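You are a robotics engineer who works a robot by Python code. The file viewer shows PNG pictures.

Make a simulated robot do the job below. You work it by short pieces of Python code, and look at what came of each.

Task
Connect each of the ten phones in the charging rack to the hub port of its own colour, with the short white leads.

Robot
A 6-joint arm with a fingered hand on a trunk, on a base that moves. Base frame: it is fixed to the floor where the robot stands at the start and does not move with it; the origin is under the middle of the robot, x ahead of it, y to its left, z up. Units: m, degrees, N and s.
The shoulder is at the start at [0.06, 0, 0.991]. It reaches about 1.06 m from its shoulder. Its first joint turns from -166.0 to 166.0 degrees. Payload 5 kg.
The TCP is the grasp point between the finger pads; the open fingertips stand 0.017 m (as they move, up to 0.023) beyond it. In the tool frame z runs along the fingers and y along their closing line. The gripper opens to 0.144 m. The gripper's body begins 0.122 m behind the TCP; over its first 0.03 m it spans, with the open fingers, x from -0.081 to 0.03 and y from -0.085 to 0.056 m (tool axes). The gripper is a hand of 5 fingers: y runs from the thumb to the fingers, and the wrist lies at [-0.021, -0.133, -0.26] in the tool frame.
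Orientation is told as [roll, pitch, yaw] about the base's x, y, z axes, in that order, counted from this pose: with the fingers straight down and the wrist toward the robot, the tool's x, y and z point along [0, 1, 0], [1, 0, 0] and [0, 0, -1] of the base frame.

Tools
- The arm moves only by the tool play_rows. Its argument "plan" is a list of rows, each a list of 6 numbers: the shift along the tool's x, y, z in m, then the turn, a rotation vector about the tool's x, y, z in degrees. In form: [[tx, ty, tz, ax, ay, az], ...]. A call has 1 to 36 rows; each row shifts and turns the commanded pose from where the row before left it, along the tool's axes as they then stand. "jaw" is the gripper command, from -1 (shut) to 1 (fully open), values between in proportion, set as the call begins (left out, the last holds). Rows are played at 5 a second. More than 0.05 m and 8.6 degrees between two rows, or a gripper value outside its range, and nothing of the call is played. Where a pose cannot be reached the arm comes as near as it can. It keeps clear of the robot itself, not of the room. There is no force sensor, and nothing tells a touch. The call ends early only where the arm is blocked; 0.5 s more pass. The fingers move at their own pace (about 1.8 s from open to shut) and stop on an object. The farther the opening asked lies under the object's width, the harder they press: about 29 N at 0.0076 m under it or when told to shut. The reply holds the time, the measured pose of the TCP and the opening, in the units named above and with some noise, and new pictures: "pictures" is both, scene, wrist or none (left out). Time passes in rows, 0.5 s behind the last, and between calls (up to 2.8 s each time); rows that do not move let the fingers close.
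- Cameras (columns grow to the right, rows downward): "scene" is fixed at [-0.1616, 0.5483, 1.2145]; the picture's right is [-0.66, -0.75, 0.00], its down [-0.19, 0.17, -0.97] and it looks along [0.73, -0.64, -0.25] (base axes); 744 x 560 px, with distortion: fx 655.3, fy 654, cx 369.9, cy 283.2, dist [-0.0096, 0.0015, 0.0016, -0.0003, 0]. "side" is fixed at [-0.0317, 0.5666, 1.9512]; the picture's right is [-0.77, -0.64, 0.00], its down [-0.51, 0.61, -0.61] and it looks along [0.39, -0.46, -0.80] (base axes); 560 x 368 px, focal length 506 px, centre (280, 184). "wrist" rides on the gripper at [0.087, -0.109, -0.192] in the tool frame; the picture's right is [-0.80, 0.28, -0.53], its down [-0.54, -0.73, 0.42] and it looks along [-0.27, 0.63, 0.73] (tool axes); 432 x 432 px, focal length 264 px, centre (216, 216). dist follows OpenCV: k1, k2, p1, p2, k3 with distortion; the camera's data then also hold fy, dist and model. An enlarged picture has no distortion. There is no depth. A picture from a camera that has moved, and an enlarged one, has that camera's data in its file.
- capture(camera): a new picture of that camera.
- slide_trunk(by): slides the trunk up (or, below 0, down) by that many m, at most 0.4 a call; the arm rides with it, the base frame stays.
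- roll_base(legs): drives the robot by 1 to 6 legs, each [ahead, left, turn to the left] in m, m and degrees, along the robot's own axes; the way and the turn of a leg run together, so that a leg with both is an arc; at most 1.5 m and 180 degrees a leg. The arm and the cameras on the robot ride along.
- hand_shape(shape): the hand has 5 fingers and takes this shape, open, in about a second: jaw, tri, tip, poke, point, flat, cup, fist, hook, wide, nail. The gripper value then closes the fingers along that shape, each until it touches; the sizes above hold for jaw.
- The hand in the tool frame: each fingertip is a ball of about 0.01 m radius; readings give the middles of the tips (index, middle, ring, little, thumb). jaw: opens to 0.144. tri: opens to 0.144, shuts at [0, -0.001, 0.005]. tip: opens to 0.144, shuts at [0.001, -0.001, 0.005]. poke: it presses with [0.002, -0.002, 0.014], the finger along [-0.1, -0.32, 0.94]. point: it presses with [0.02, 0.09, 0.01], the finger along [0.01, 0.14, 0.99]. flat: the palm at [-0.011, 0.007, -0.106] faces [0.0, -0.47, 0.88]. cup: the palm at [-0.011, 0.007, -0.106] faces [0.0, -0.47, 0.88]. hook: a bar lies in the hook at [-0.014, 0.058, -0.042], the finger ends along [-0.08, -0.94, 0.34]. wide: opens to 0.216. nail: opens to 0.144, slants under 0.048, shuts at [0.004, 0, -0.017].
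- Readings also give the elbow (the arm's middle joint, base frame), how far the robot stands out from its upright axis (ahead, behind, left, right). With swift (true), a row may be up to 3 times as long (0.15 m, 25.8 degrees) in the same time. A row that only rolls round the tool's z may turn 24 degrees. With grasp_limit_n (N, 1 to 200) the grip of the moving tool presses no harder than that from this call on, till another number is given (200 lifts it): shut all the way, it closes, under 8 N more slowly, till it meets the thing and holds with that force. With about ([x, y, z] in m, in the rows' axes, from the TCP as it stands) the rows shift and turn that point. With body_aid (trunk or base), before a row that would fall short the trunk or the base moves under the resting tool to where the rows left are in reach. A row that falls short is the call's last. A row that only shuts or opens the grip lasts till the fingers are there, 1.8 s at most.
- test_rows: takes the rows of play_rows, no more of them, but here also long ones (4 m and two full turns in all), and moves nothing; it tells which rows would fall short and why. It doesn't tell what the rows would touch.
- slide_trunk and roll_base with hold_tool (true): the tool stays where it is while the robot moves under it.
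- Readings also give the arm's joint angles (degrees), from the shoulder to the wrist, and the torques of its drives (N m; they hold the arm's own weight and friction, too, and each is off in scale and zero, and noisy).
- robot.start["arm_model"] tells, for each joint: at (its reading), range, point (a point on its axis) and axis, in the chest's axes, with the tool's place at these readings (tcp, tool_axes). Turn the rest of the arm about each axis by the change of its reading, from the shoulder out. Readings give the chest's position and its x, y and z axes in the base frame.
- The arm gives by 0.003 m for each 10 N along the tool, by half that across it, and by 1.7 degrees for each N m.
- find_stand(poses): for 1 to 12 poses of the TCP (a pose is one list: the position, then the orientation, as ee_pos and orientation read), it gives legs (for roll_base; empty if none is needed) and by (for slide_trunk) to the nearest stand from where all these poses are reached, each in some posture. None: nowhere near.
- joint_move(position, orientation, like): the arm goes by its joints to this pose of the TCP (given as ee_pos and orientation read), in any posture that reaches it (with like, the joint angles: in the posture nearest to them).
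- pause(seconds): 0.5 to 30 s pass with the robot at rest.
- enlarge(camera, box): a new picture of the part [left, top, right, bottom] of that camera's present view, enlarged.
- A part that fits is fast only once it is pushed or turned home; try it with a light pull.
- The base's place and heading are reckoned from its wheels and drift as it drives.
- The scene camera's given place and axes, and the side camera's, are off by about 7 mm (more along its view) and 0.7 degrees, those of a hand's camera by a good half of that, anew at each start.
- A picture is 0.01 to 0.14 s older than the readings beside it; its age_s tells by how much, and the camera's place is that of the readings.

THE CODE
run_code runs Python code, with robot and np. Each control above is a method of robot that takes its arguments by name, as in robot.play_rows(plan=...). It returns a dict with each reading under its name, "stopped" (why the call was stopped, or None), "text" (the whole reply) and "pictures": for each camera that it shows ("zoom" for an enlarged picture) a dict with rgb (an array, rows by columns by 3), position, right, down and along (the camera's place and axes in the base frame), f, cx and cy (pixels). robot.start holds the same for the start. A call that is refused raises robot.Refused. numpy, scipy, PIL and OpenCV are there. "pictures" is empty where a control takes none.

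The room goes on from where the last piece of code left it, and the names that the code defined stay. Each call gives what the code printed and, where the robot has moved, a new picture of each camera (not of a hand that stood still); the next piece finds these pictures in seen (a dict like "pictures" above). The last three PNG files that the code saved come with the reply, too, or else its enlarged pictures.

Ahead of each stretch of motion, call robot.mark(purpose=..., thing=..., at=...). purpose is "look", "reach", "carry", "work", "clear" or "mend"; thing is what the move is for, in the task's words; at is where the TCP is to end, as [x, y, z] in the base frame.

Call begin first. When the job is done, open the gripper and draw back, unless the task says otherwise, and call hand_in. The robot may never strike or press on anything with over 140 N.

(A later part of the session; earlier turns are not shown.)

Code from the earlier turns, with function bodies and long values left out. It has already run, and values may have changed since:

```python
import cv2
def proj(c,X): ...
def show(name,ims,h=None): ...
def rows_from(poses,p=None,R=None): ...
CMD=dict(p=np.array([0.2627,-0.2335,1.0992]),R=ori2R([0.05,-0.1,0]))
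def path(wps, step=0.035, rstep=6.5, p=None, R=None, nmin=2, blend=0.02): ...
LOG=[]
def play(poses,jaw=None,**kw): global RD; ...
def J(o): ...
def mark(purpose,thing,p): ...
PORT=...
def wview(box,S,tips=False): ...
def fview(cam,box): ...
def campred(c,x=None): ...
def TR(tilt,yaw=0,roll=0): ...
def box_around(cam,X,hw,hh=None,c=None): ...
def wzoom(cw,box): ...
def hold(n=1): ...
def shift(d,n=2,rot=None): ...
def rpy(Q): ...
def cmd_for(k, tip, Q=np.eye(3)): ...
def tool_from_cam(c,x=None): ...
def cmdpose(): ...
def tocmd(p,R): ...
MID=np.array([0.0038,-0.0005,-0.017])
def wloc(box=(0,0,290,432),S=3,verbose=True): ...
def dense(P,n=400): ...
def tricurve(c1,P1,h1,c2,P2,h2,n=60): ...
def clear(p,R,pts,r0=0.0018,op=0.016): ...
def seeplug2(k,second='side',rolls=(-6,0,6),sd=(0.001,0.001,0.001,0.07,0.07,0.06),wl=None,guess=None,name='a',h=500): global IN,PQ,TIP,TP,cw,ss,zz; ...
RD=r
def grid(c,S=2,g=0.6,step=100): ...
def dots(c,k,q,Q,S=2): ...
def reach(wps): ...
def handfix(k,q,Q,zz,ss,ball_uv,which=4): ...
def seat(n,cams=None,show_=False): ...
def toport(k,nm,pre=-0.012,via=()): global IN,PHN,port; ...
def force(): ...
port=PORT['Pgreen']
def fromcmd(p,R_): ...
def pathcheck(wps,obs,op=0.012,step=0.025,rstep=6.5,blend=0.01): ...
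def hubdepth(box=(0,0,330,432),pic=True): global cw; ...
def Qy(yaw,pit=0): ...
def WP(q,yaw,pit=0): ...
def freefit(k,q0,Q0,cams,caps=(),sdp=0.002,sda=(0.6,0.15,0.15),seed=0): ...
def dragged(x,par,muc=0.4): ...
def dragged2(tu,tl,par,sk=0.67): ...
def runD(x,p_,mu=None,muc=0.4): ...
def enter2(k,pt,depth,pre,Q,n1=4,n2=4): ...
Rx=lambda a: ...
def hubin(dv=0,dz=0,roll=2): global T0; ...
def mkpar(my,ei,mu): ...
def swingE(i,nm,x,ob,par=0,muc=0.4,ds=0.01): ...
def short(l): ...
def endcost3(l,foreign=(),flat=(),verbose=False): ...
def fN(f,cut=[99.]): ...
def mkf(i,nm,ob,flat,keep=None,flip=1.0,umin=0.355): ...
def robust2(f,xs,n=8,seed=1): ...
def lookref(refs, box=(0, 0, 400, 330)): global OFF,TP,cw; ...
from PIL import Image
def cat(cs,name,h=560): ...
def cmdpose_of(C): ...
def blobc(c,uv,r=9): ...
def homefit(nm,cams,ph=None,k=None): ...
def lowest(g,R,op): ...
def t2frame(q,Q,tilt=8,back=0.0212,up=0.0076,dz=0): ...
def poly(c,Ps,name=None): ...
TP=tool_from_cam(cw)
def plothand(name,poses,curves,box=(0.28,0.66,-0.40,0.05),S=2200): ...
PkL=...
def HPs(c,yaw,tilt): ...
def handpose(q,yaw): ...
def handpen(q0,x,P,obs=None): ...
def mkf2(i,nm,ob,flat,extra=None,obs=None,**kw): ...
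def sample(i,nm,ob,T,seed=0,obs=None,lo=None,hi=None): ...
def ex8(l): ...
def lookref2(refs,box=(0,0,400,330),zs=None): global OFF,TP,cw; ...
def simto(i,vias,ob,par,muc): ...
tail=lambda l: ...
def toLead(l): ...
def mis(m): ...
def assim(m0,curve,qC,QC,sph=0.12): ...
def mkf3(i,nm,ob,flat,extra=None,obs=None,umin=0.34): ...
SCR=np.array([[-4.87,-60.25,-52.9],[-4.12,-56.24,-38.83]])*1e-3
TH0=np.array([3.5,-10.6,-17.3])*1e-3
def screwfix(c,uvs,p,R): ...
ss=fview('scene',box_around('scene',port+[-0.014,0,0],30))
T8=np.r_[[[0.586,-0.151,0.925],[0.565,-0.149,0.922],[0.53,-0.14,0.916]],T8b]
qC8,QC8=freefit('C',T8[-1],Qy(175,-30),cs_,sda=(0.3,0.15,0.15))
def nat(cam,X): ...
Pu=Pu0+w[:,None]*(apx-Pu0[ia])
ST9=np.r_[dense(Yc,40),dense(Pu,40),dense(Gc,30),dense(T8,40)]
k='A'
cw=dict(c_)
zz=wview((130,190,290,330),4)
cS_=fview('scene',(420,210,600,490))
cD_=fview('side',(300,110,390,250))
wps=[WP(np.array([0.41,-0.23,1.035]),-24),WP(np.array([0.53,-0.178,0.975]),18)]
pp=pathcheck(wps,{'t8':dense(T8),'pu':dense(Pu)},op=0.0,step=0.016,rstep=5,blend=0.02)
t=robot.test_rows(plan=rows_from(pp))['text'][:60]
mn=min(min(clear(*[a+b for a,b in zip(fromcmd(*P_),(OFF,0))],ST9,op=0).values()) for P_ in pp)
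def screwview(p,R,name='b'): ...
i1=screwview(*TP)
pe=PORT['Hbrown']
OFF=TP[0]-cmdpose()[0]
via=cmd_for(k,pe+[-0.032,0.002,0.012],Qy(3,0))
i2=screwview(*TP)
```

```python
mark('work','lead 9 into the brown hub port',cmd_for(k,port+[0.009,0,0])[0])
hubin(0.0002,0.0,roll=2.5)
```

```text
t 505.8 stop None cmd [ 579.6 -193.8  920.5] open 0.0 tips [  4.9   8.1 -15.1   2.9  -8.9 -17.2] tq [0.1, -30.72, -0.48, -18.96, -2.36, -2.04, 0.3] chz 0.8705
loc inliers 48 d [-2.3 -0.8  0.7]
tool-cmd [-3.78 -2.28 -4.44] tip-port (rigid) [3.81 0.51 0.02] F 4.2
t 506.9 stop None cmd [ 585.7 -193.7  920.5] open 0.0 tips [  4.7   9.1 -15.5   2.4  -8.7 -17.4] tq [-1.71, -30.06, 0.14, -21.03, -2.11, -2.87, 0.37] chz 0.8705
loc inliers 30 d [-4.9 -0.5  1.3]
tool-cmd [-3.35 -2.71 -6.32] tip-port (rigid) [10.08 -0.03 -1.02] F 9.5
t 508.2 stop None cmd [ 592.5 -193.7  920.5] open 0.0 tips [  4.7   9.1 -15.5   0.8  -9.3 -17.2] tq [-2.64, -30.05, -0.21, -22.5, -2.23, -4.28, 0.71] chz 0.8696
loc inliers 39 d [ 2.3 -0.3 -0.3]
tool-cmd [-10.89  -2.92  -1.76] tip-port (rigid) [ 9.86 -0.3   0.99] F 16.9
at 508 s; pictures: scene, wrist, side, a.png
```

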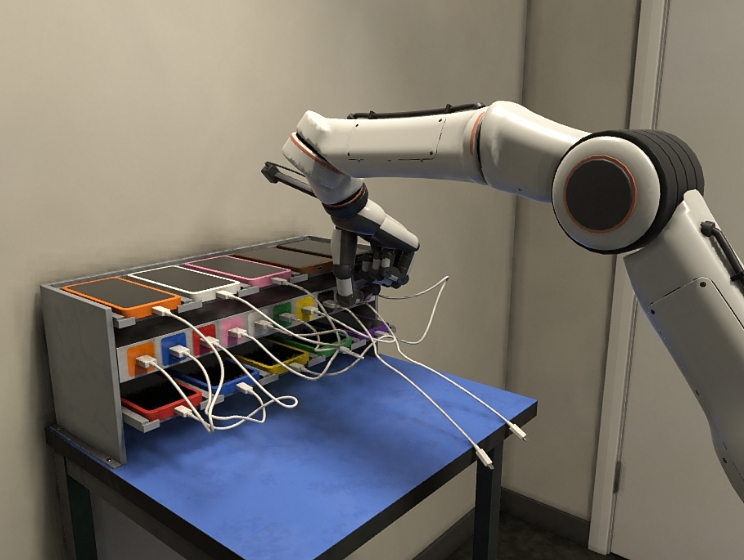

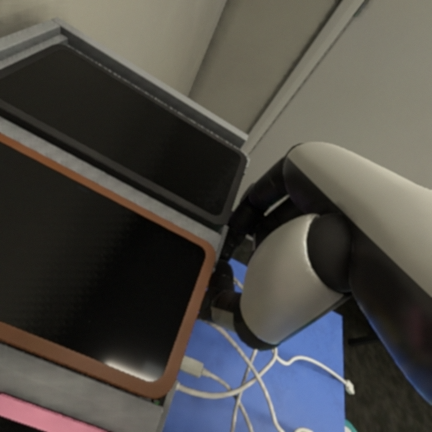

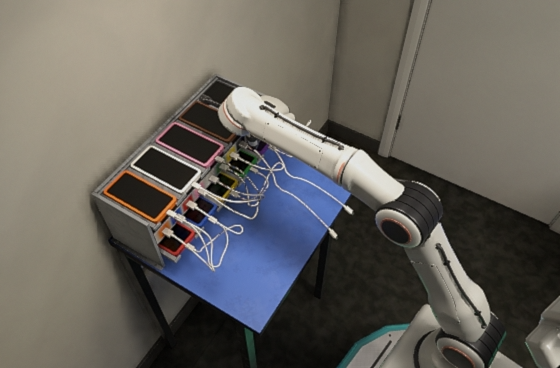

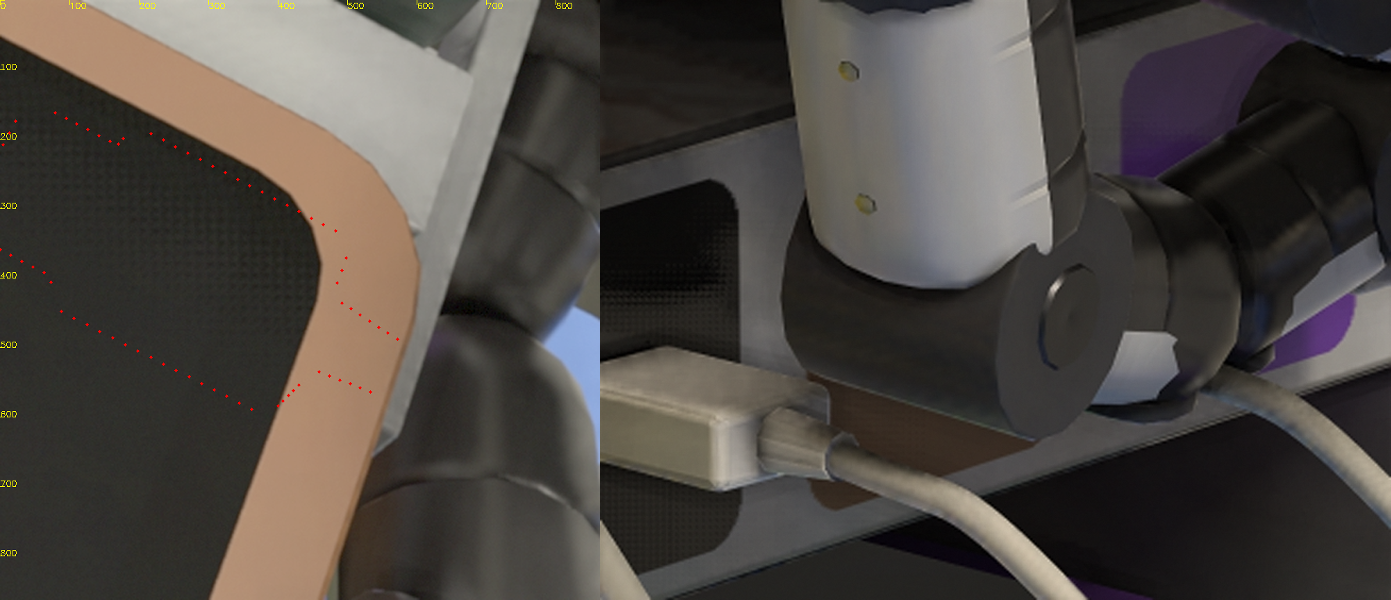

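```python
F0=force(); play(shift([0.0018,0,0],n=2)); F1=force(); print(F0,F1)
sA=fview('scene',box_around('scene',port+[-0.02,0,0],24))
if F1>20:
    play(shift([-0.0118,0,0],n=4)); hubdepth(pic=False)
show('a',[sA,fview('scene',box_around('scene',port+[-0.02,0,0],24))],560)
```

```text
t 508.9 stop None cmd [ 594.3 -193.7  920.5] open 0.0 tips [  4.7   9.1 -15.5   0.2  -7.9 -16.9] tq [-3.68, -30.34, 0.17, -24.36, -2.16, -5.37, 0.88] chz 0.8696
16.9 23.2
t 510.1 stop None cmd [ 582.5 -193.8  920.5] open 0.0 tips [  5.2   8.6 -15.1   2.3  -9.1 -16.8] tq [0.84, -30.8, 0.49, -17.44, -2.43, -0.08, -0.24] chz 0.8713
loc inliers 39 d [-2.1 -1.3  1.2]
tool-cmd [-0.54 -1.44 -3.88] tip-port (rigid) [9.82 1.33 0.81] F -5.7
at 510 s; pictures: scene, wrist, side, a.png
```

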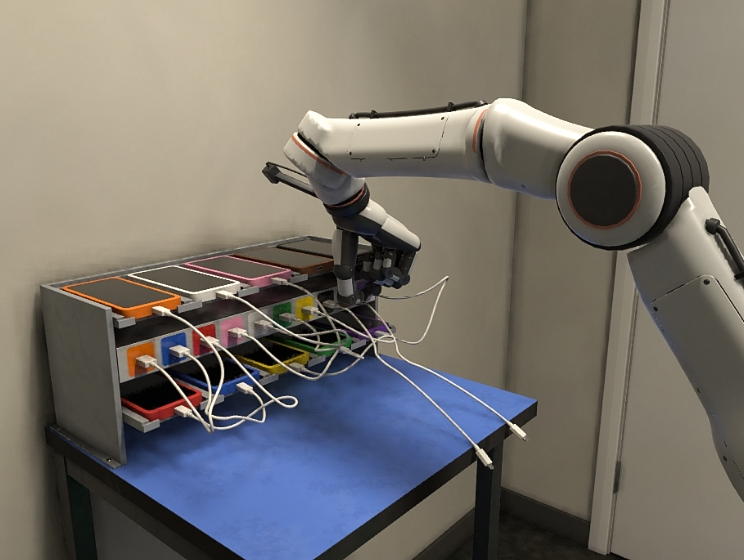

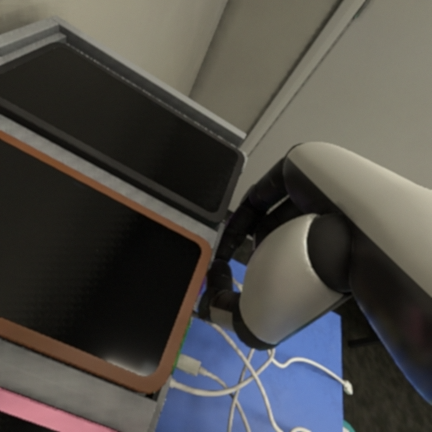

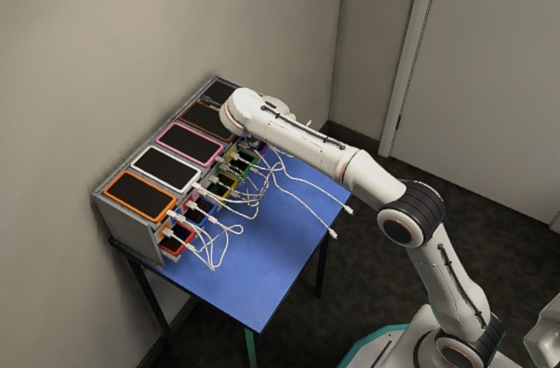

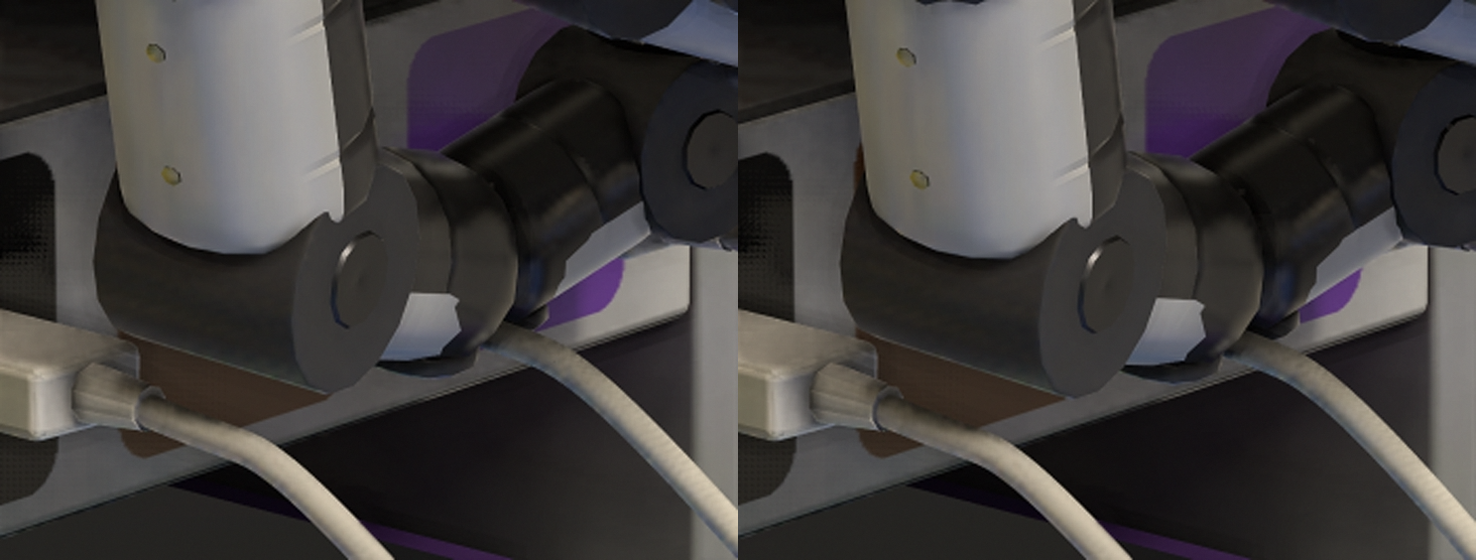

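```python
cS_=fview('scene',(330,270,560,480)); cD_=fview('side',(255,135,375,245))
show('a',[grid(cS_)],1100); show('b',[grid(cD_)],900)
best_=min(((np.linalg.norm(nat('scene',[u,v,z])-[517,431])+np.linalg.norm(nat('side',[u,v,z])-[348,209]),u,v,z) for u in np.arange(.29,.32,.003) for v in np.arange(-.24,-.16,.003) for z in (0.787,0.79,0.793,0.797))); print(best_)
cs_=[fview('scene',box_around('scene',np.array(best_[1:]),32)),fview('side',box_around('side',np.array(best_[1:]),20))]
qC9,QC9=freefit('C',np.array(best_[1:]),Qy(180,-25),cs_,sdp=0.003,sda=(0.4,0.15,0.15))
qC9,QC9=freefit('C',qC9,QC9,cs_,sdp=0.001,sda=(0.15,0.07,0.07))
show('c',[dots(c,'C',qC9,QC9) for c in cs_],500)
```

```text
(np.float64(1.0), np.float64(0.296), np.float64(-0.19799999999999995), 0.79)
free [ 297.3 -199.6  789.2] [-10.7  27.7 179.9] 63.0
free [ 297.3 -199.7  789.2] [-10.8  27.8 179.9] 63.7
at 510 s; pictures: a.png, b.png, c.png
```

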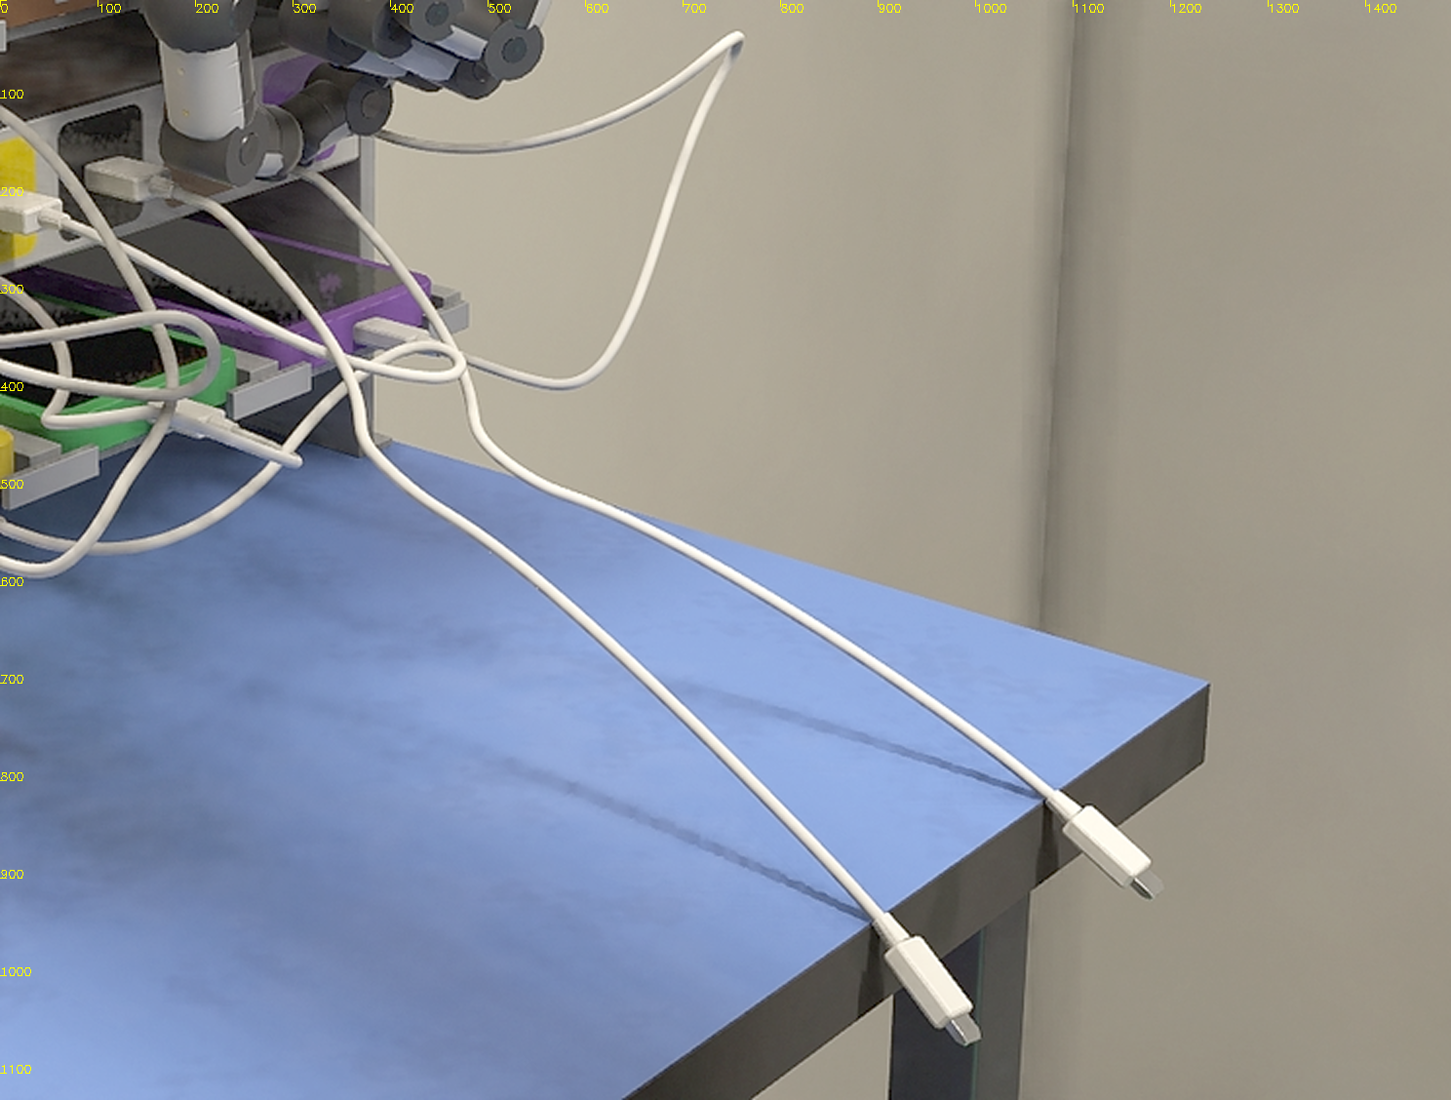

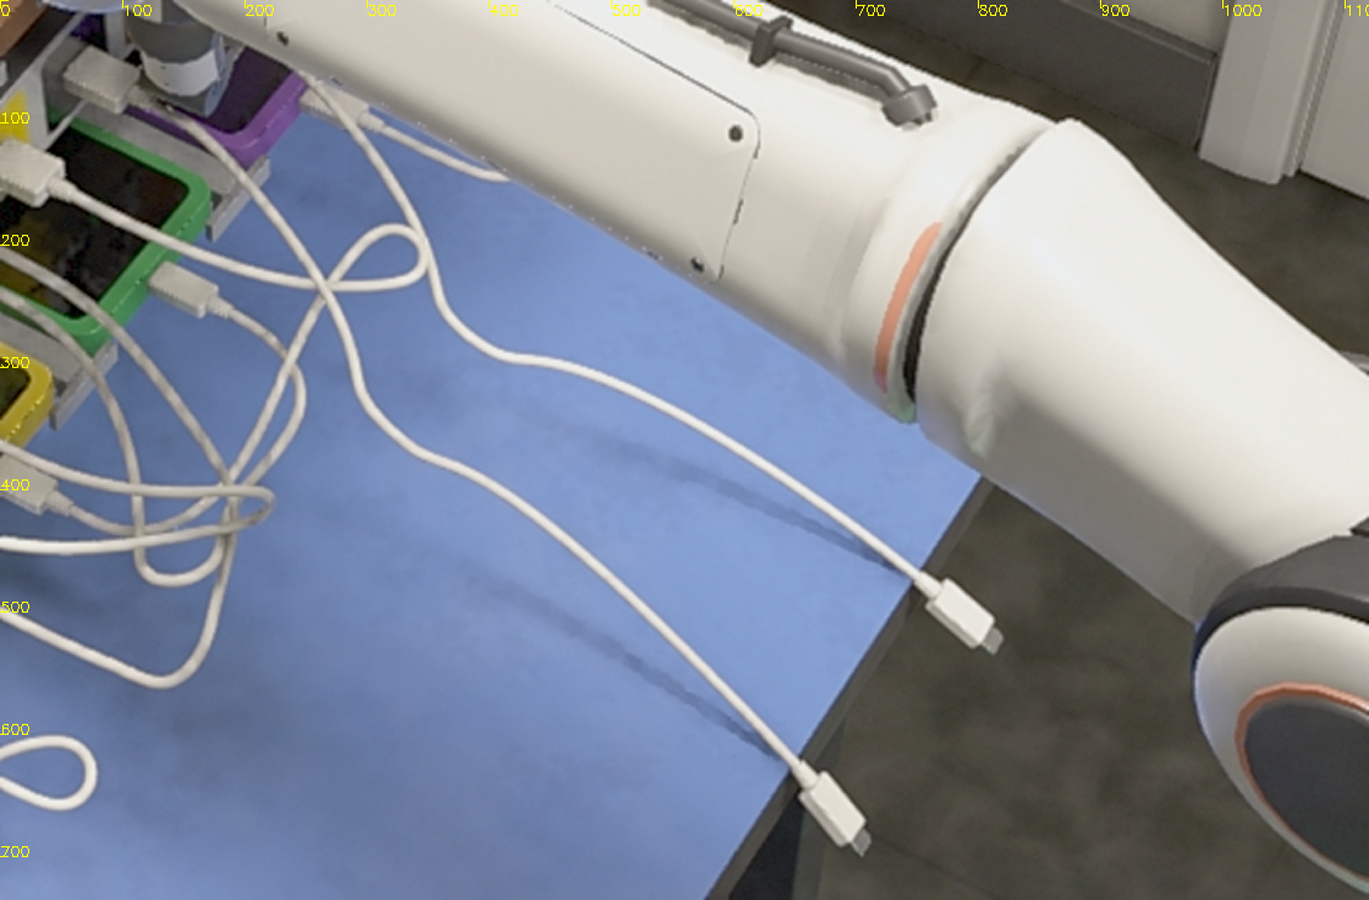

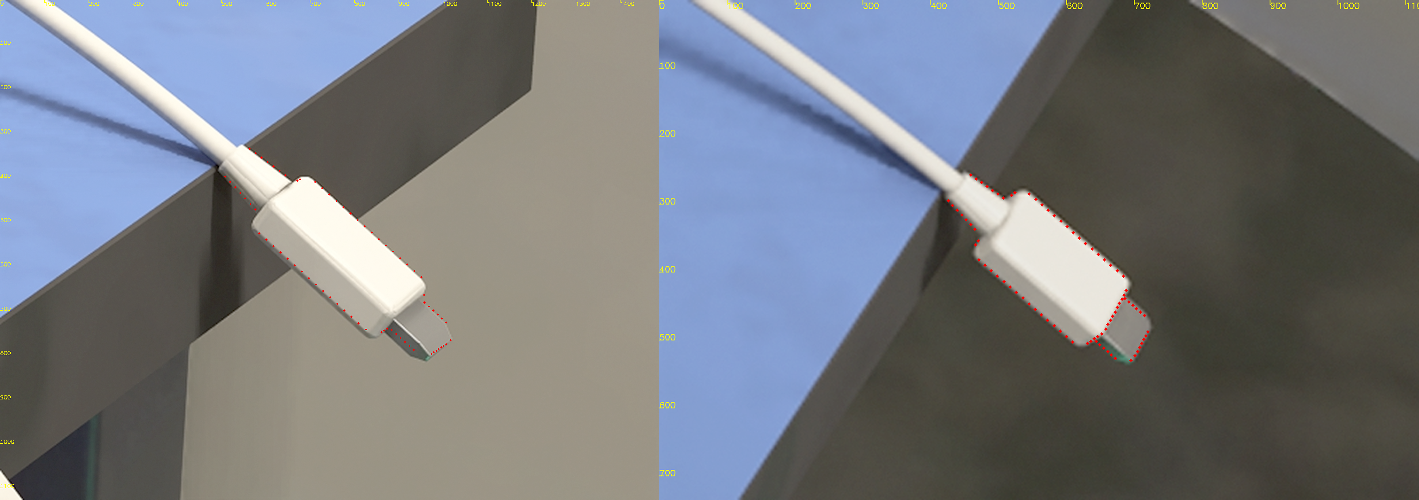

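```python
T9=tricurve(cS_,np.array([(355,212),(395,265),(435,320),(465,375),(473,415),(490,450),(540,485),(620,514),(720,568),(830,638),(940,712),(1047,793),(1107,847)],float),1100,cD_,np.array([(312,80),(355,130),(395,190),(425,245),(438,295),(460,330),(500,356),(560,364),(630,392),(720,440),(820,505),(917,577),(961,613)],float),900,n=36)
T9=np.r_[[[0.586,-0.197,0.925]],T9]; print(np.round(T9[::3]*1e3).astype(int).tolist())
OFF=np.array([-0.002,-0.003,-0.0055]); OFFr=np.array([-0.0006,-0.004,-0.0062])
g,R=t2frame(qC9,QC9,9,back=0.0222,up=0.008)
p0,R0=cmdpose(); up1=(p0+[-0.009,0,0.022],R0)
pre=(g-R[:,2]*0.016-OFFr,R)
wps=[up1,HPs((0.50,-0.19,0.985),25,5),HPs((0.41,-0.195,0.97),90,0),HPs((0.335,-0.2,0.885),158,-12),(g-R[:,2]*0.04-OFFr,R),pre]
pp=pathcheck(wps,{'t8':dense(T8),'t9':dense(T9),'pu':dense(Pu),'pink':dense(PkL)},step=0.04,rstep=11,blend=0.015)
print(len(pp), robot.test_rows(plan=rows_from(pp))['text'][:300]); print(reach(wps+[(g-OFFr,R)]))
```

```text
[[586, -197, 925], [539, -195, 903], [512, -186, 889], [489, -171, 874], [464, -163, 862], [445, -176, 853], [424, -185, 845], [403, -191, 835], [381, -195, 826], [359, -197, 817], [337, -198, 809], [316, -199, 800], [297, -200, 789]]
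[ 568 -199  928] 0 t8 thu 16 | t9 thu 6 | pu ind 22 | pink thu 86 rack 22.6 cam [ 632  -84 1130]
[ 552 -198  941] 5 t8 thu 30 | t9 thu 21 | pu ind 34 | pink thu 88 rack 33.3 cam [ 606  -77 1142]
[ 528 -196  951] 13 t8 thu 46 | t9 ind 42 | pu rin 41 | pink thu 93 rack 49.3 cam [ 566  -67 1150]
[ 501 -194  962] 23 t8 thu 67 | t9 ind 64 | pu mid 48 | pink thu 103 rack 69.3 cam [ 519  -58 1159]
[ 482 -195  963] 34 t8 thu 80 | t9 ind 75 | pu mid 48 | pink thu 115 rack 79.1 cam [ 477  -55 1159]
[ 467 -196  960] 46 t8 ind 90 | t9 ind 82 | pu mid 47 | pink thu 130 rack 87.0 cam [ 434  -57 1154]
[ 450 -197  957] 58 t8 ind 95 | t9 ind 86 | pu mid 48 | pink thu 148 rack 98.2 cam [ 390  -65 1150]
[ 433 -198  954] 71 t8 ind 101 | t9 ind 92 | pu rin 50 | pink ind 161 rack 107.1 cam [ 346  -80 1145]
[ 415 -200  951] 84 t8 ind 105 | t9 ind 99 | pu rin 54 | pink ind 158 rack 120.6 cam [ 305 -101 1141]
[ 400 -200  941] 97 t8 ind 106 | t9 ind 97 | pu rin 55 | pink ind 148 rack 136.3 cam [ 267 -125 1127]
[ 386 -201  924] 110 t8 ind 103 | t9 ind 87 | pu lit 54 | pink ind 139 rack 155.1 cam [ 235 -151 1105]
[ 373 -201  908] 123 t8 ind 93 | t9 ind 77 | pu lit 56 | pink ind 135 rack 164.6 cam [ 210 -180 1084]
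[ 361 -202  893] 135 t8 ind 85 | t9 ind 70 | pu lit 66 | pink ind 137 rack 174.0 cam [ 192 -210 1065]
[ 349 -202  879] 147 t8 ind 79 | t9 ind 63 | pu lit 80 | pink ind 145 rack 175.6 cam [ 181 -239 1048]
[ 338 -203  865] 158 t8 ind 74 | t9 ind 56 | pu lit 98 | pink ind 157 rack 179.6 cam [ 175 -265 1032]
[ 324 -202  850] 167 t8 ind 70 | t9 ind 47 | pu lit 119 | pink rin 169 rack 190.9 cam [ 166 -288 1009]
[ 312 -201  836] 175 t8 ind 68 | t9 ind 41 | pu lit 136 | pink lit 178 rack 203.4 cam [ 161 -308  990]
[ 308 -200  821] -180 t8 ind 62 | t9 ind 30 | pu lit 142 | pink lit 179 rack 208.1 cam [ 163 -319  972]
[ 312 -199  805] -180 t8 ind 50 | t9 ind 16 | pu lit 137 | pink lit 175 rack 201.0 cam [ 167 -318  956]
19 would fall short: row 17, 18, 19 (row 17: joint 6 at its end (1 is at the shoulder); short by 0.012 m and 6.0 degrees; another posture of the arm reaches the last pose; with body_aid the robot looks for a place from which the rows are in reach)
fingertips at the last pose, as now bent (base frame): 
would fall short: row 5, 6, 7 (row 5: joint 6 at its end (1 is at the shoulder); short by 0.024 m and 11.0 degrees; another posture of the arm reaches the last pose; with body_aid the robot looks for a place from which the rows ar
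at 510 s; pictures: scene, wrist, side
```

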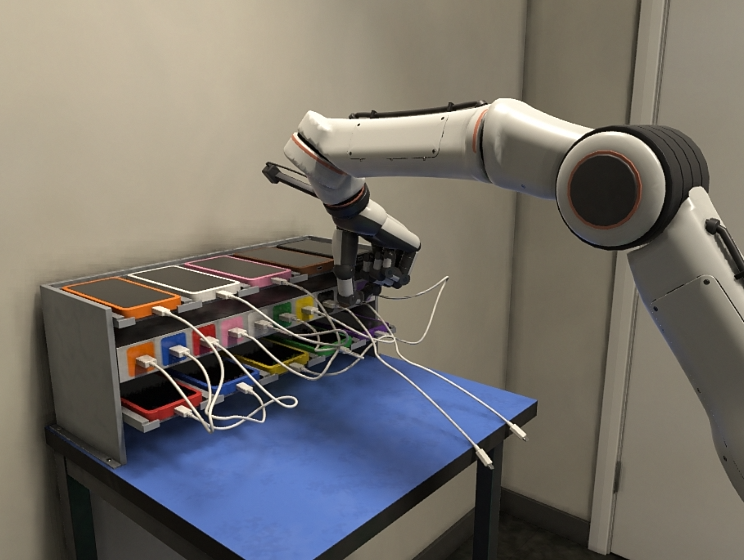

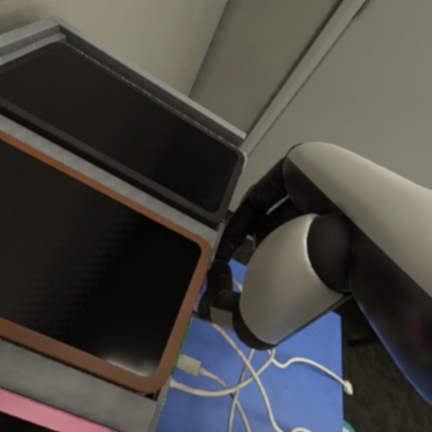

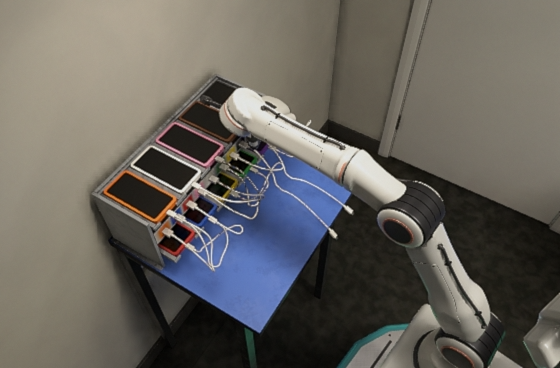

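```python
def t2frame(q,Q,tilt=8,back=0.0212,up=0.0076,dz=0,dyaw=0,roll=-2.5):
    e=rpy(Q); F=Qy(e[2],-e[1]); R=F@TR(tilt,dyaw,roll); c=q+F@np.array([-back,0,up+dz]); return c-R@MID,R
print([ (j['range']) for j in robot.start['arm_model']['joints']] if isinstance(robot.start['arm_model'],dict) and 'joints' in robot.start['arm_model'] else robot.start['arm_model'])
import re
def short_by(g,R):
    t=robot.test_rows(plan=rows_from([tocmd(*w) for w in wps[:4]+[(g-OFFr,R)]]))['text']
    m=re.search(r'short by ([\d.]+) m and ([\d.]+) deg',t); return 0 if t.startswith('every') else (float(m.group(2)) if m else t[:80])
for nm_,(q_,Q_) in (('C9',(qC9,QC9)),('C8',(qC8,QC8))):
  for tl in (9,16,23):
    print(nm_,tl,[[short_by(*t2frame(q_,Q_,tl,0.0222,0.008,dyaw=dy,roll=rl)) for dy in (0,-5,-10)] for rl in (-10,-2.5,5)])
```

```text
{'at': [48.01, -13.88, 0.0, 90.28, -0.84, 93.57, -75.57], 'range': [[-164.0, 164.0], [-84.0, 118.0], [0.0, 0.0], [2.0, 147.0], [-164.0, 164.0], [-164.0, 164.0], [-172.0, 172.0]], 'point': [[0.0598, 0.0001, -0.1714], [0.0598, 0.0001, 0.0003], [0.0428, 0.019, 0.1033], [0.0284, 0.0349, 0.353], [0.1076, -0.053, 0.422], [0.289, -0.2546, 0.4877], [0.3311, -0.2546, 0.4318]], 'axis': [[0.0002, -0.0001, -1.0], [0.7433, 0.669, 0.0001], [0.0, 0.0, 0.0], [0.7433, 0.669, 0.0001], [0.6502, -0.7224, 0.2354], [0.9708, 0.2157, 0.1055], [0.602, -0.0001, -0.7985]], 'slides': [False, False, False, False, False, False, False], 'tcp': [0.4223, -0.2333, 0.2275], 'tool_axes': [[0.0001, 1.0, -0.0001], [1.0, -0.0001, 0.0002], [0.0002, -0.0001, -1.0]]}
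C9 9 [[16.0, 13.0, 11.0], [11.0, 9.0, 6.0], [5.0, 3.0, 0]]
C9 16 [[14.0, 11.0, 9.0], [8.0, 5.0, 3.0], [0, 0, 0]]
C9 23 [[11.0, 9.0, 7.0], [3.0, 0, 0], [0, 0, 0]]
C8 9 [[9.0, 8.0, 7.0], [4.0, 2.0, 1.0], [0, 0, 0]]
C8 16 [[5.0, 4.0, 3.0], [0, 0, 0], [0, 0, 0]]
C8 23 [[0, 0, 0], [0, 0, 0], [0, 0, 0]]
at 510 s; pictures: scene, wrist, side
```

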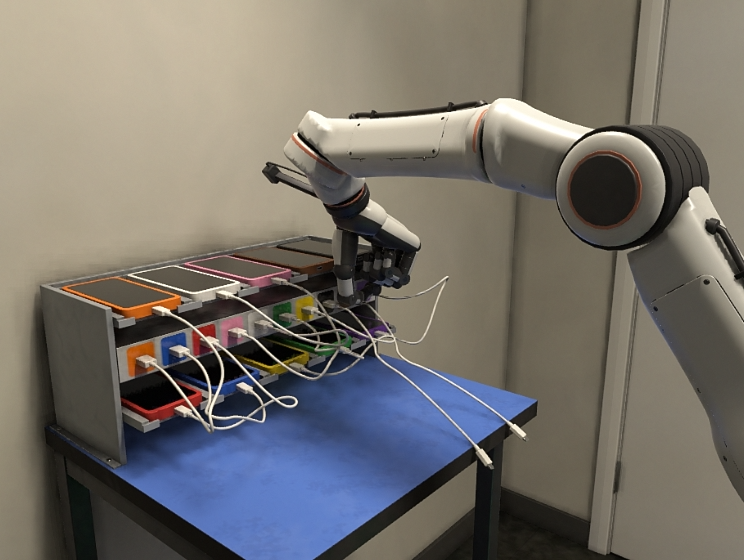

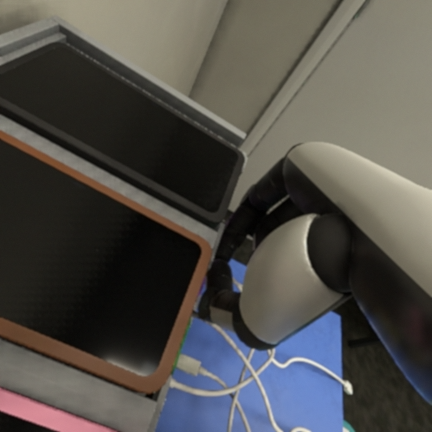

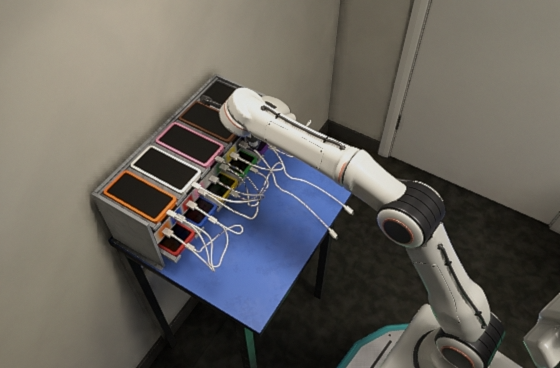

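```python
for tl,dy,rl in ((17,-4,2),(17,-2,4),(19,-4,1),(15,-5,3)):
    g,R=t2frame(qC9,QC9,tl,0.0233,0.008,dyaw=dy,roll=rl); g2,R2=t2frame(qC9,QC9,tl,0.0233,0.008,dyaw=dy+2,roll=rl)
    print(tl,dy,rl,short_by(g,R),short_by(g-R[:,2]*0.016,R),short_by(g-R[:,2]*0.04,R),'margin',short_by(g2,R2),short_by(g2-R[:,2]*0.016,R2),np.round((g+R@MID)*1e3,1),{k_:v for k_,v in lowest(g,R,0.012).items() if v<30})
```

```text
17 -4 2 0 0 0 margin 0 0 [ 314.2 -199.7  807.1] {'index': -1.4, 'thumb': -1.0, 'middle': 22.8}
17 -2 4 0 0 0 margin 0 0 [ 314.2 -199.7  807.1] {'index': -2.2, 'thumb': -0.2, 'middle': 22.3}
19 -4 1 0 0 0 margin 0 0 [ 314.2 -199.7  807.1] {'index': -1.1, 'thumb': -1.4, 'middle': 22.3}
15 -5 3 0 0 0 margin 0 0 [ 314.2 -199.7  807.1] {'index': -1.5, 'thumb': -0.9, 'middle': 23.3}
at 510 s; pictures: scene, wrist, side
```

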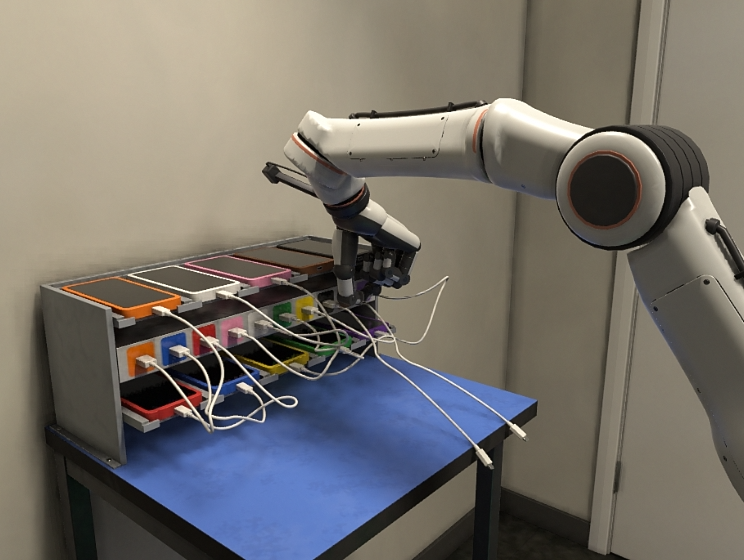

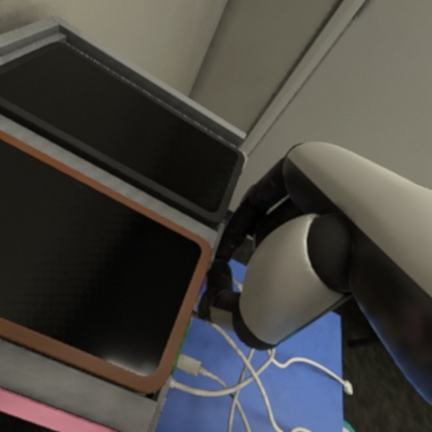

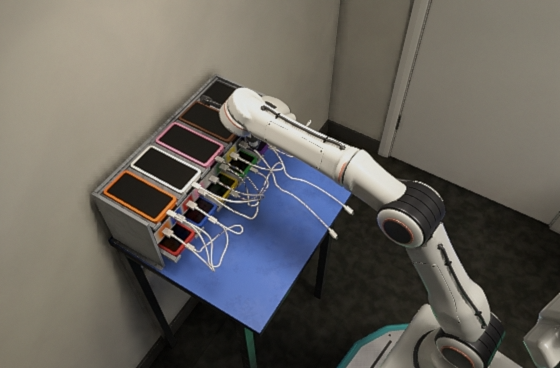

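```python
g,R=t2frame(qC9,QC9,16,0.0232,0.008,dyaw=-4,roll=2.5); pre=(g-R[:,2]*0.016-OFFr,R)
wps=[up1,HPs((0.50,-0.19,0.985),25,5),HPs((0.41,-0.195,0.97),90,0),HPs((0.335,-0.2,0.885),155,-8),(g-R[:,2]*0.04-OFFr,R),pre]
t=robot.test_rows(plan=rows_from(path([tocmd(*w) for w in wps],step=0.04,rstep=11,blend=0.015)))['text'][:100]; print(t)
if t.startswith('every'):
    mark('clear','lead 9',tocmd(*up1)[0])
    play(hold(2)+path([tocmd(*up1)],nmin=2),jaw=J(0.012))
    mark('reach','lead 9, phone plug',tocmd(*pre)[0])
    play(path([tocmd(*w) for w in wps[1:]],step=0.04,rstep=11,blend=0.015),swift=True); print(RD['joint angles'])
    k='C'; q,Q=qC9,QC9
    def rearlook():
        global cw,zz,ss
        c_=wview((100,150,290,340),3); cw=dict(c_); l_=campred(c_); cw.update(p=l_['p'],R=l_['R'])
        zz=wzoom(cw,box_around('wrist',q,45)); ss=fview('scene',box_around('scene',q+[0.01,0,0.014],34))
        p,R_=tool_from_cam(cw); print('reading-cmd',(p-cmdpose()[0])*1e3); F_=np.array(RD['fingertips'])
        im=cv2.resize(ss['rgb'],None,fx=2,fy=2,interpolation=cv2.INTER_CUBIC)
        for i,r0 in ((0,0.0102),(4,0.0118)):
            X=p+R_@F_[i]; uv=proj(ss,X)*2+0.5; rr=r0/np.linalg.norm(X-ss['p'])*ss['f']*2; print(uv,rr); cv2.circle(im,(int(uv[0]),int(uv[1])),int(rr),(255,0,0),1)
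        Image.fromarray(im).save('b.png'); show('a',[dots(zz,k,q,Q),dots(ss,k,q,Q)],500)
    rearlook(); seat('Hbrown')
```

```text
every row is in reach
fingertips at the last pose, as now bent (base frame): [[0.331, -0.143, 0.823]
t 512.0 stop None cmd [ 573.5 -193.8  942.5] open 0.0122 tips [  4.   16.7 -15.    2.6 -18.4 -17.9] tq [0.26, -29.35, -0.34, -18.64, -2.57, -1.19, 0.01] chz 0.8717
t 516.2 stop None cmd [ 318.6 -195.5  813. ] open 0.0121 tips [  4.   16.7 -15.    2.6 -18.4 -17.9] tq [0.99, -21.91, 0.5, -16.03, 1.71, 1.95, 0.16] chz 0.8717
[34.5, 11.9, 0.0, 103.3, 4.9, 99.6, -172.7]
reading-cmd [-2.1839 -2.9484 -6.6831]
[589.9786 413.8236] 157.40911551094212
[891.8925 191.6509] 177.11044312007556
Hbrown front face - port [-0.51  0.66  0.23] [ 1.2  0.2 -1. ] phone [0. 0. 0.] [62, 44]
at 516 s; pictures: scene, wrist, side, b.png, a.png
```

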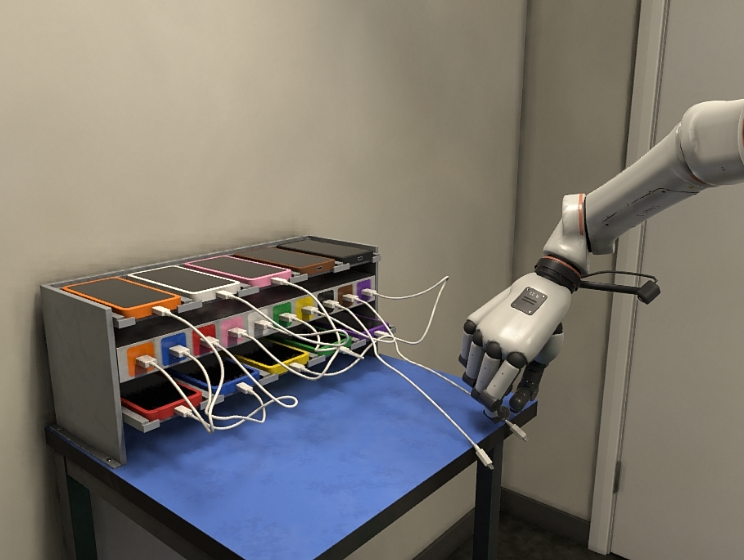

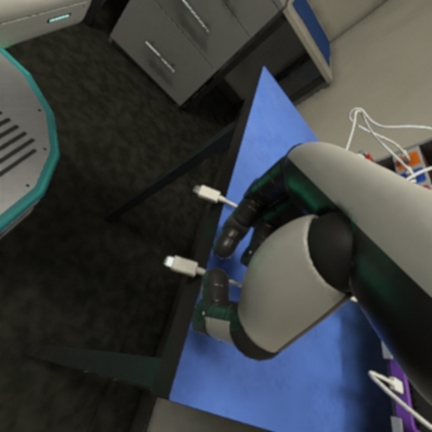

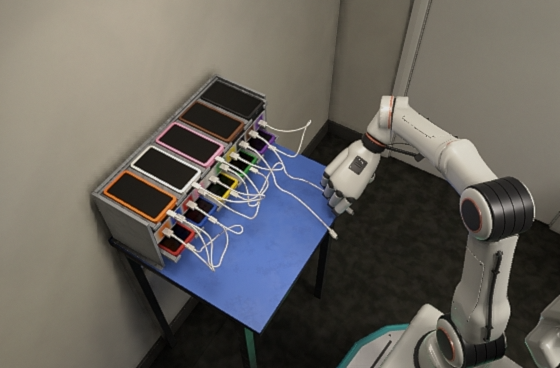

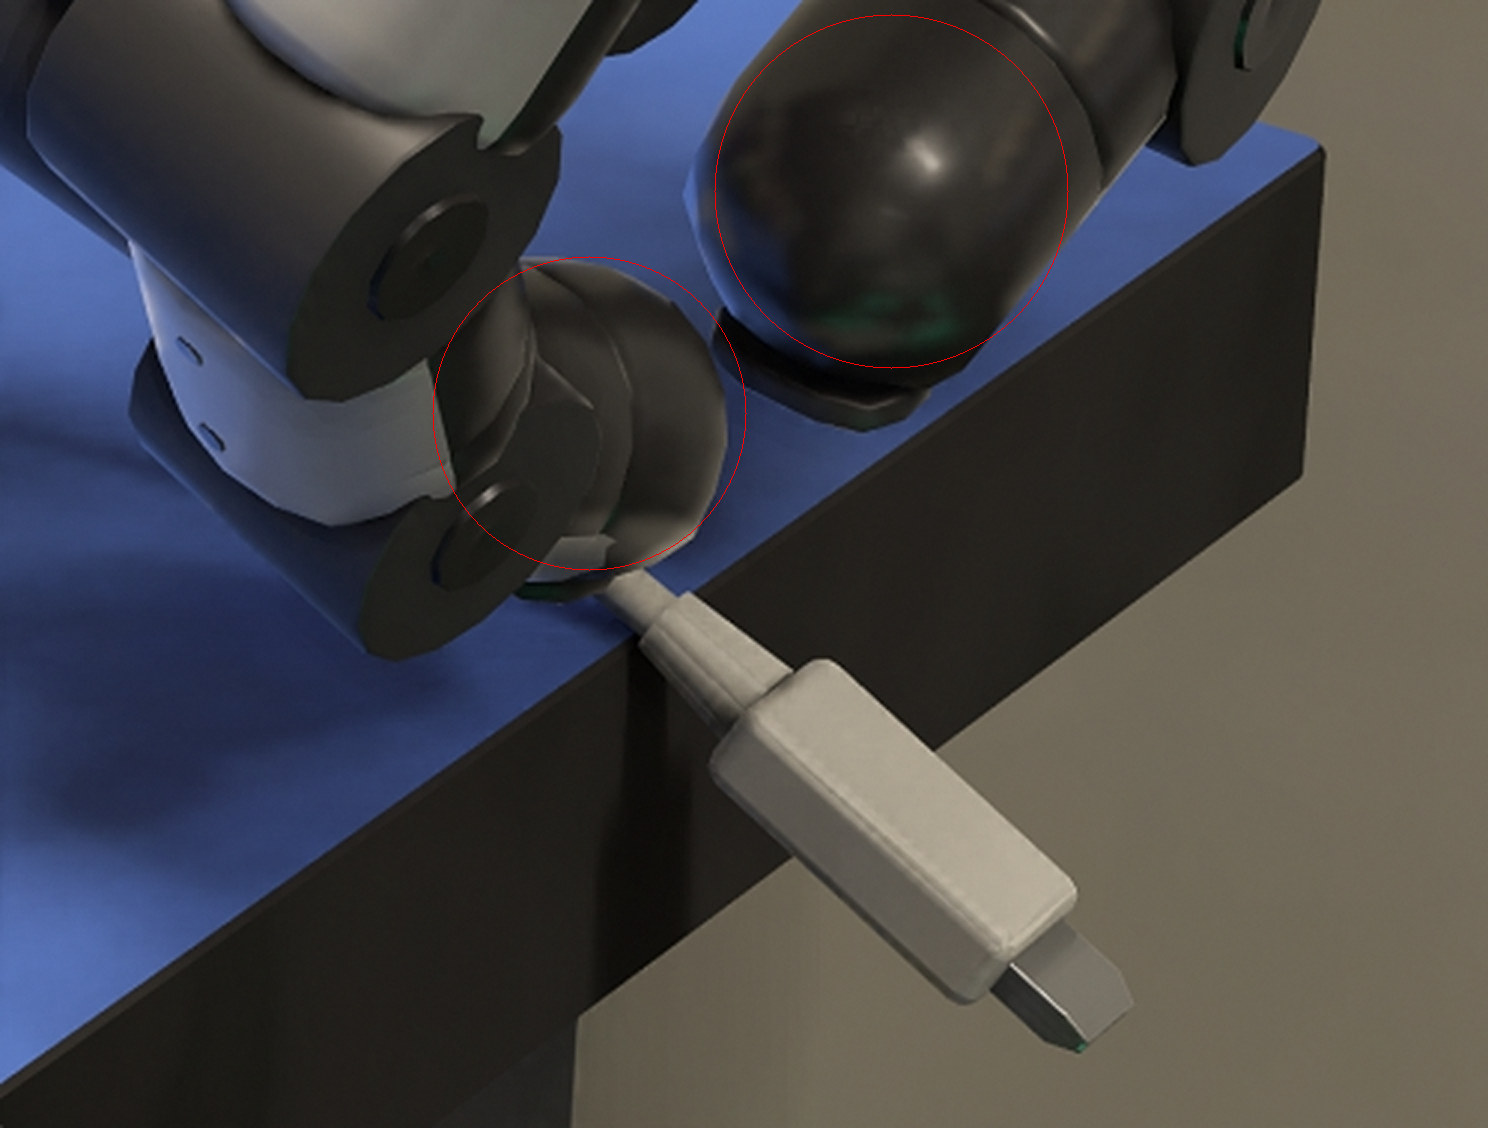

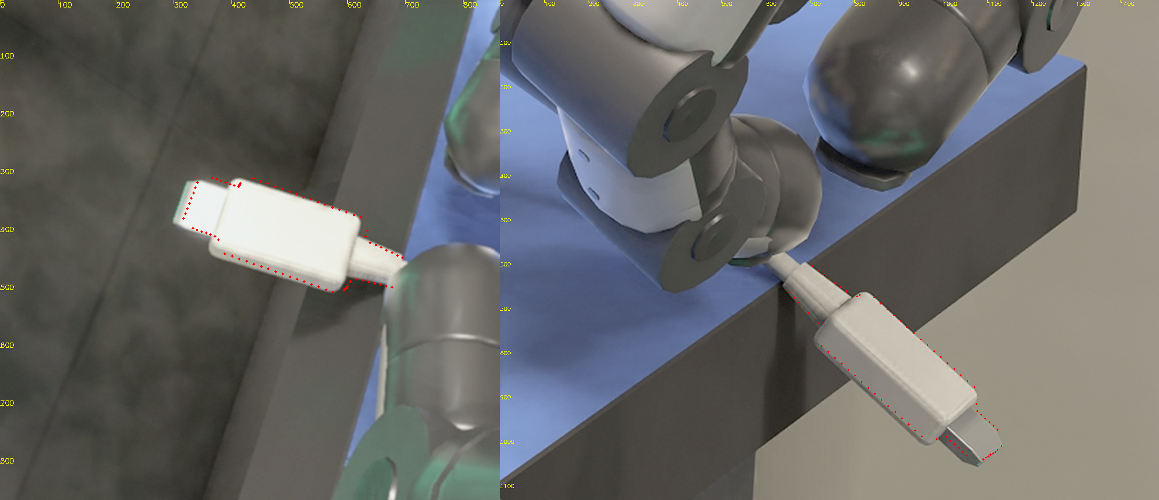

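```python
ph_,Rh,d=handfix(k,q,Q,zz,ss,np.array((870,203))/2,4)
ph_,Rh,d=handfix(k,q,Q,zz,ss,np.array((571,418))/2,0)
ims=[]
for n in ('Hblack','Hbrown','Hpurple'): ims.append(seat(n))
show('a',[i[0] for i in ims],480); show('b',[i[1] for i in ims],420)
```

```text
hand - reading [ 2.32  1.28 -1.13] res 0.5 [-8.7  0.3] hand - cmd [ 0.13 -1.67 -7.81]
hand - reading [ 2.06  1.03 -0.58] res 0.45 [-7.8 -0. ] hand - cmd [-0.12 -1.92 -7.26]
Hblack front face - port [ 0.22 -0.06 -0.04] [ 1.6 -0.4  0.4] phone [0. 0. 0.] [62, 57]
Hbrown front face - port [-0.51  0.66  0.24] [ 1.2  0.2 -1. ] phone [0. 0. 0.] [62, 43]
Hpurple front face - port [ 0.12 -0.04 -0.08] [ 1.1 -1.5  0.8] phone [0. 0. 0.] [63, 67]
at 516 s; pictures: a.png, b.png
```

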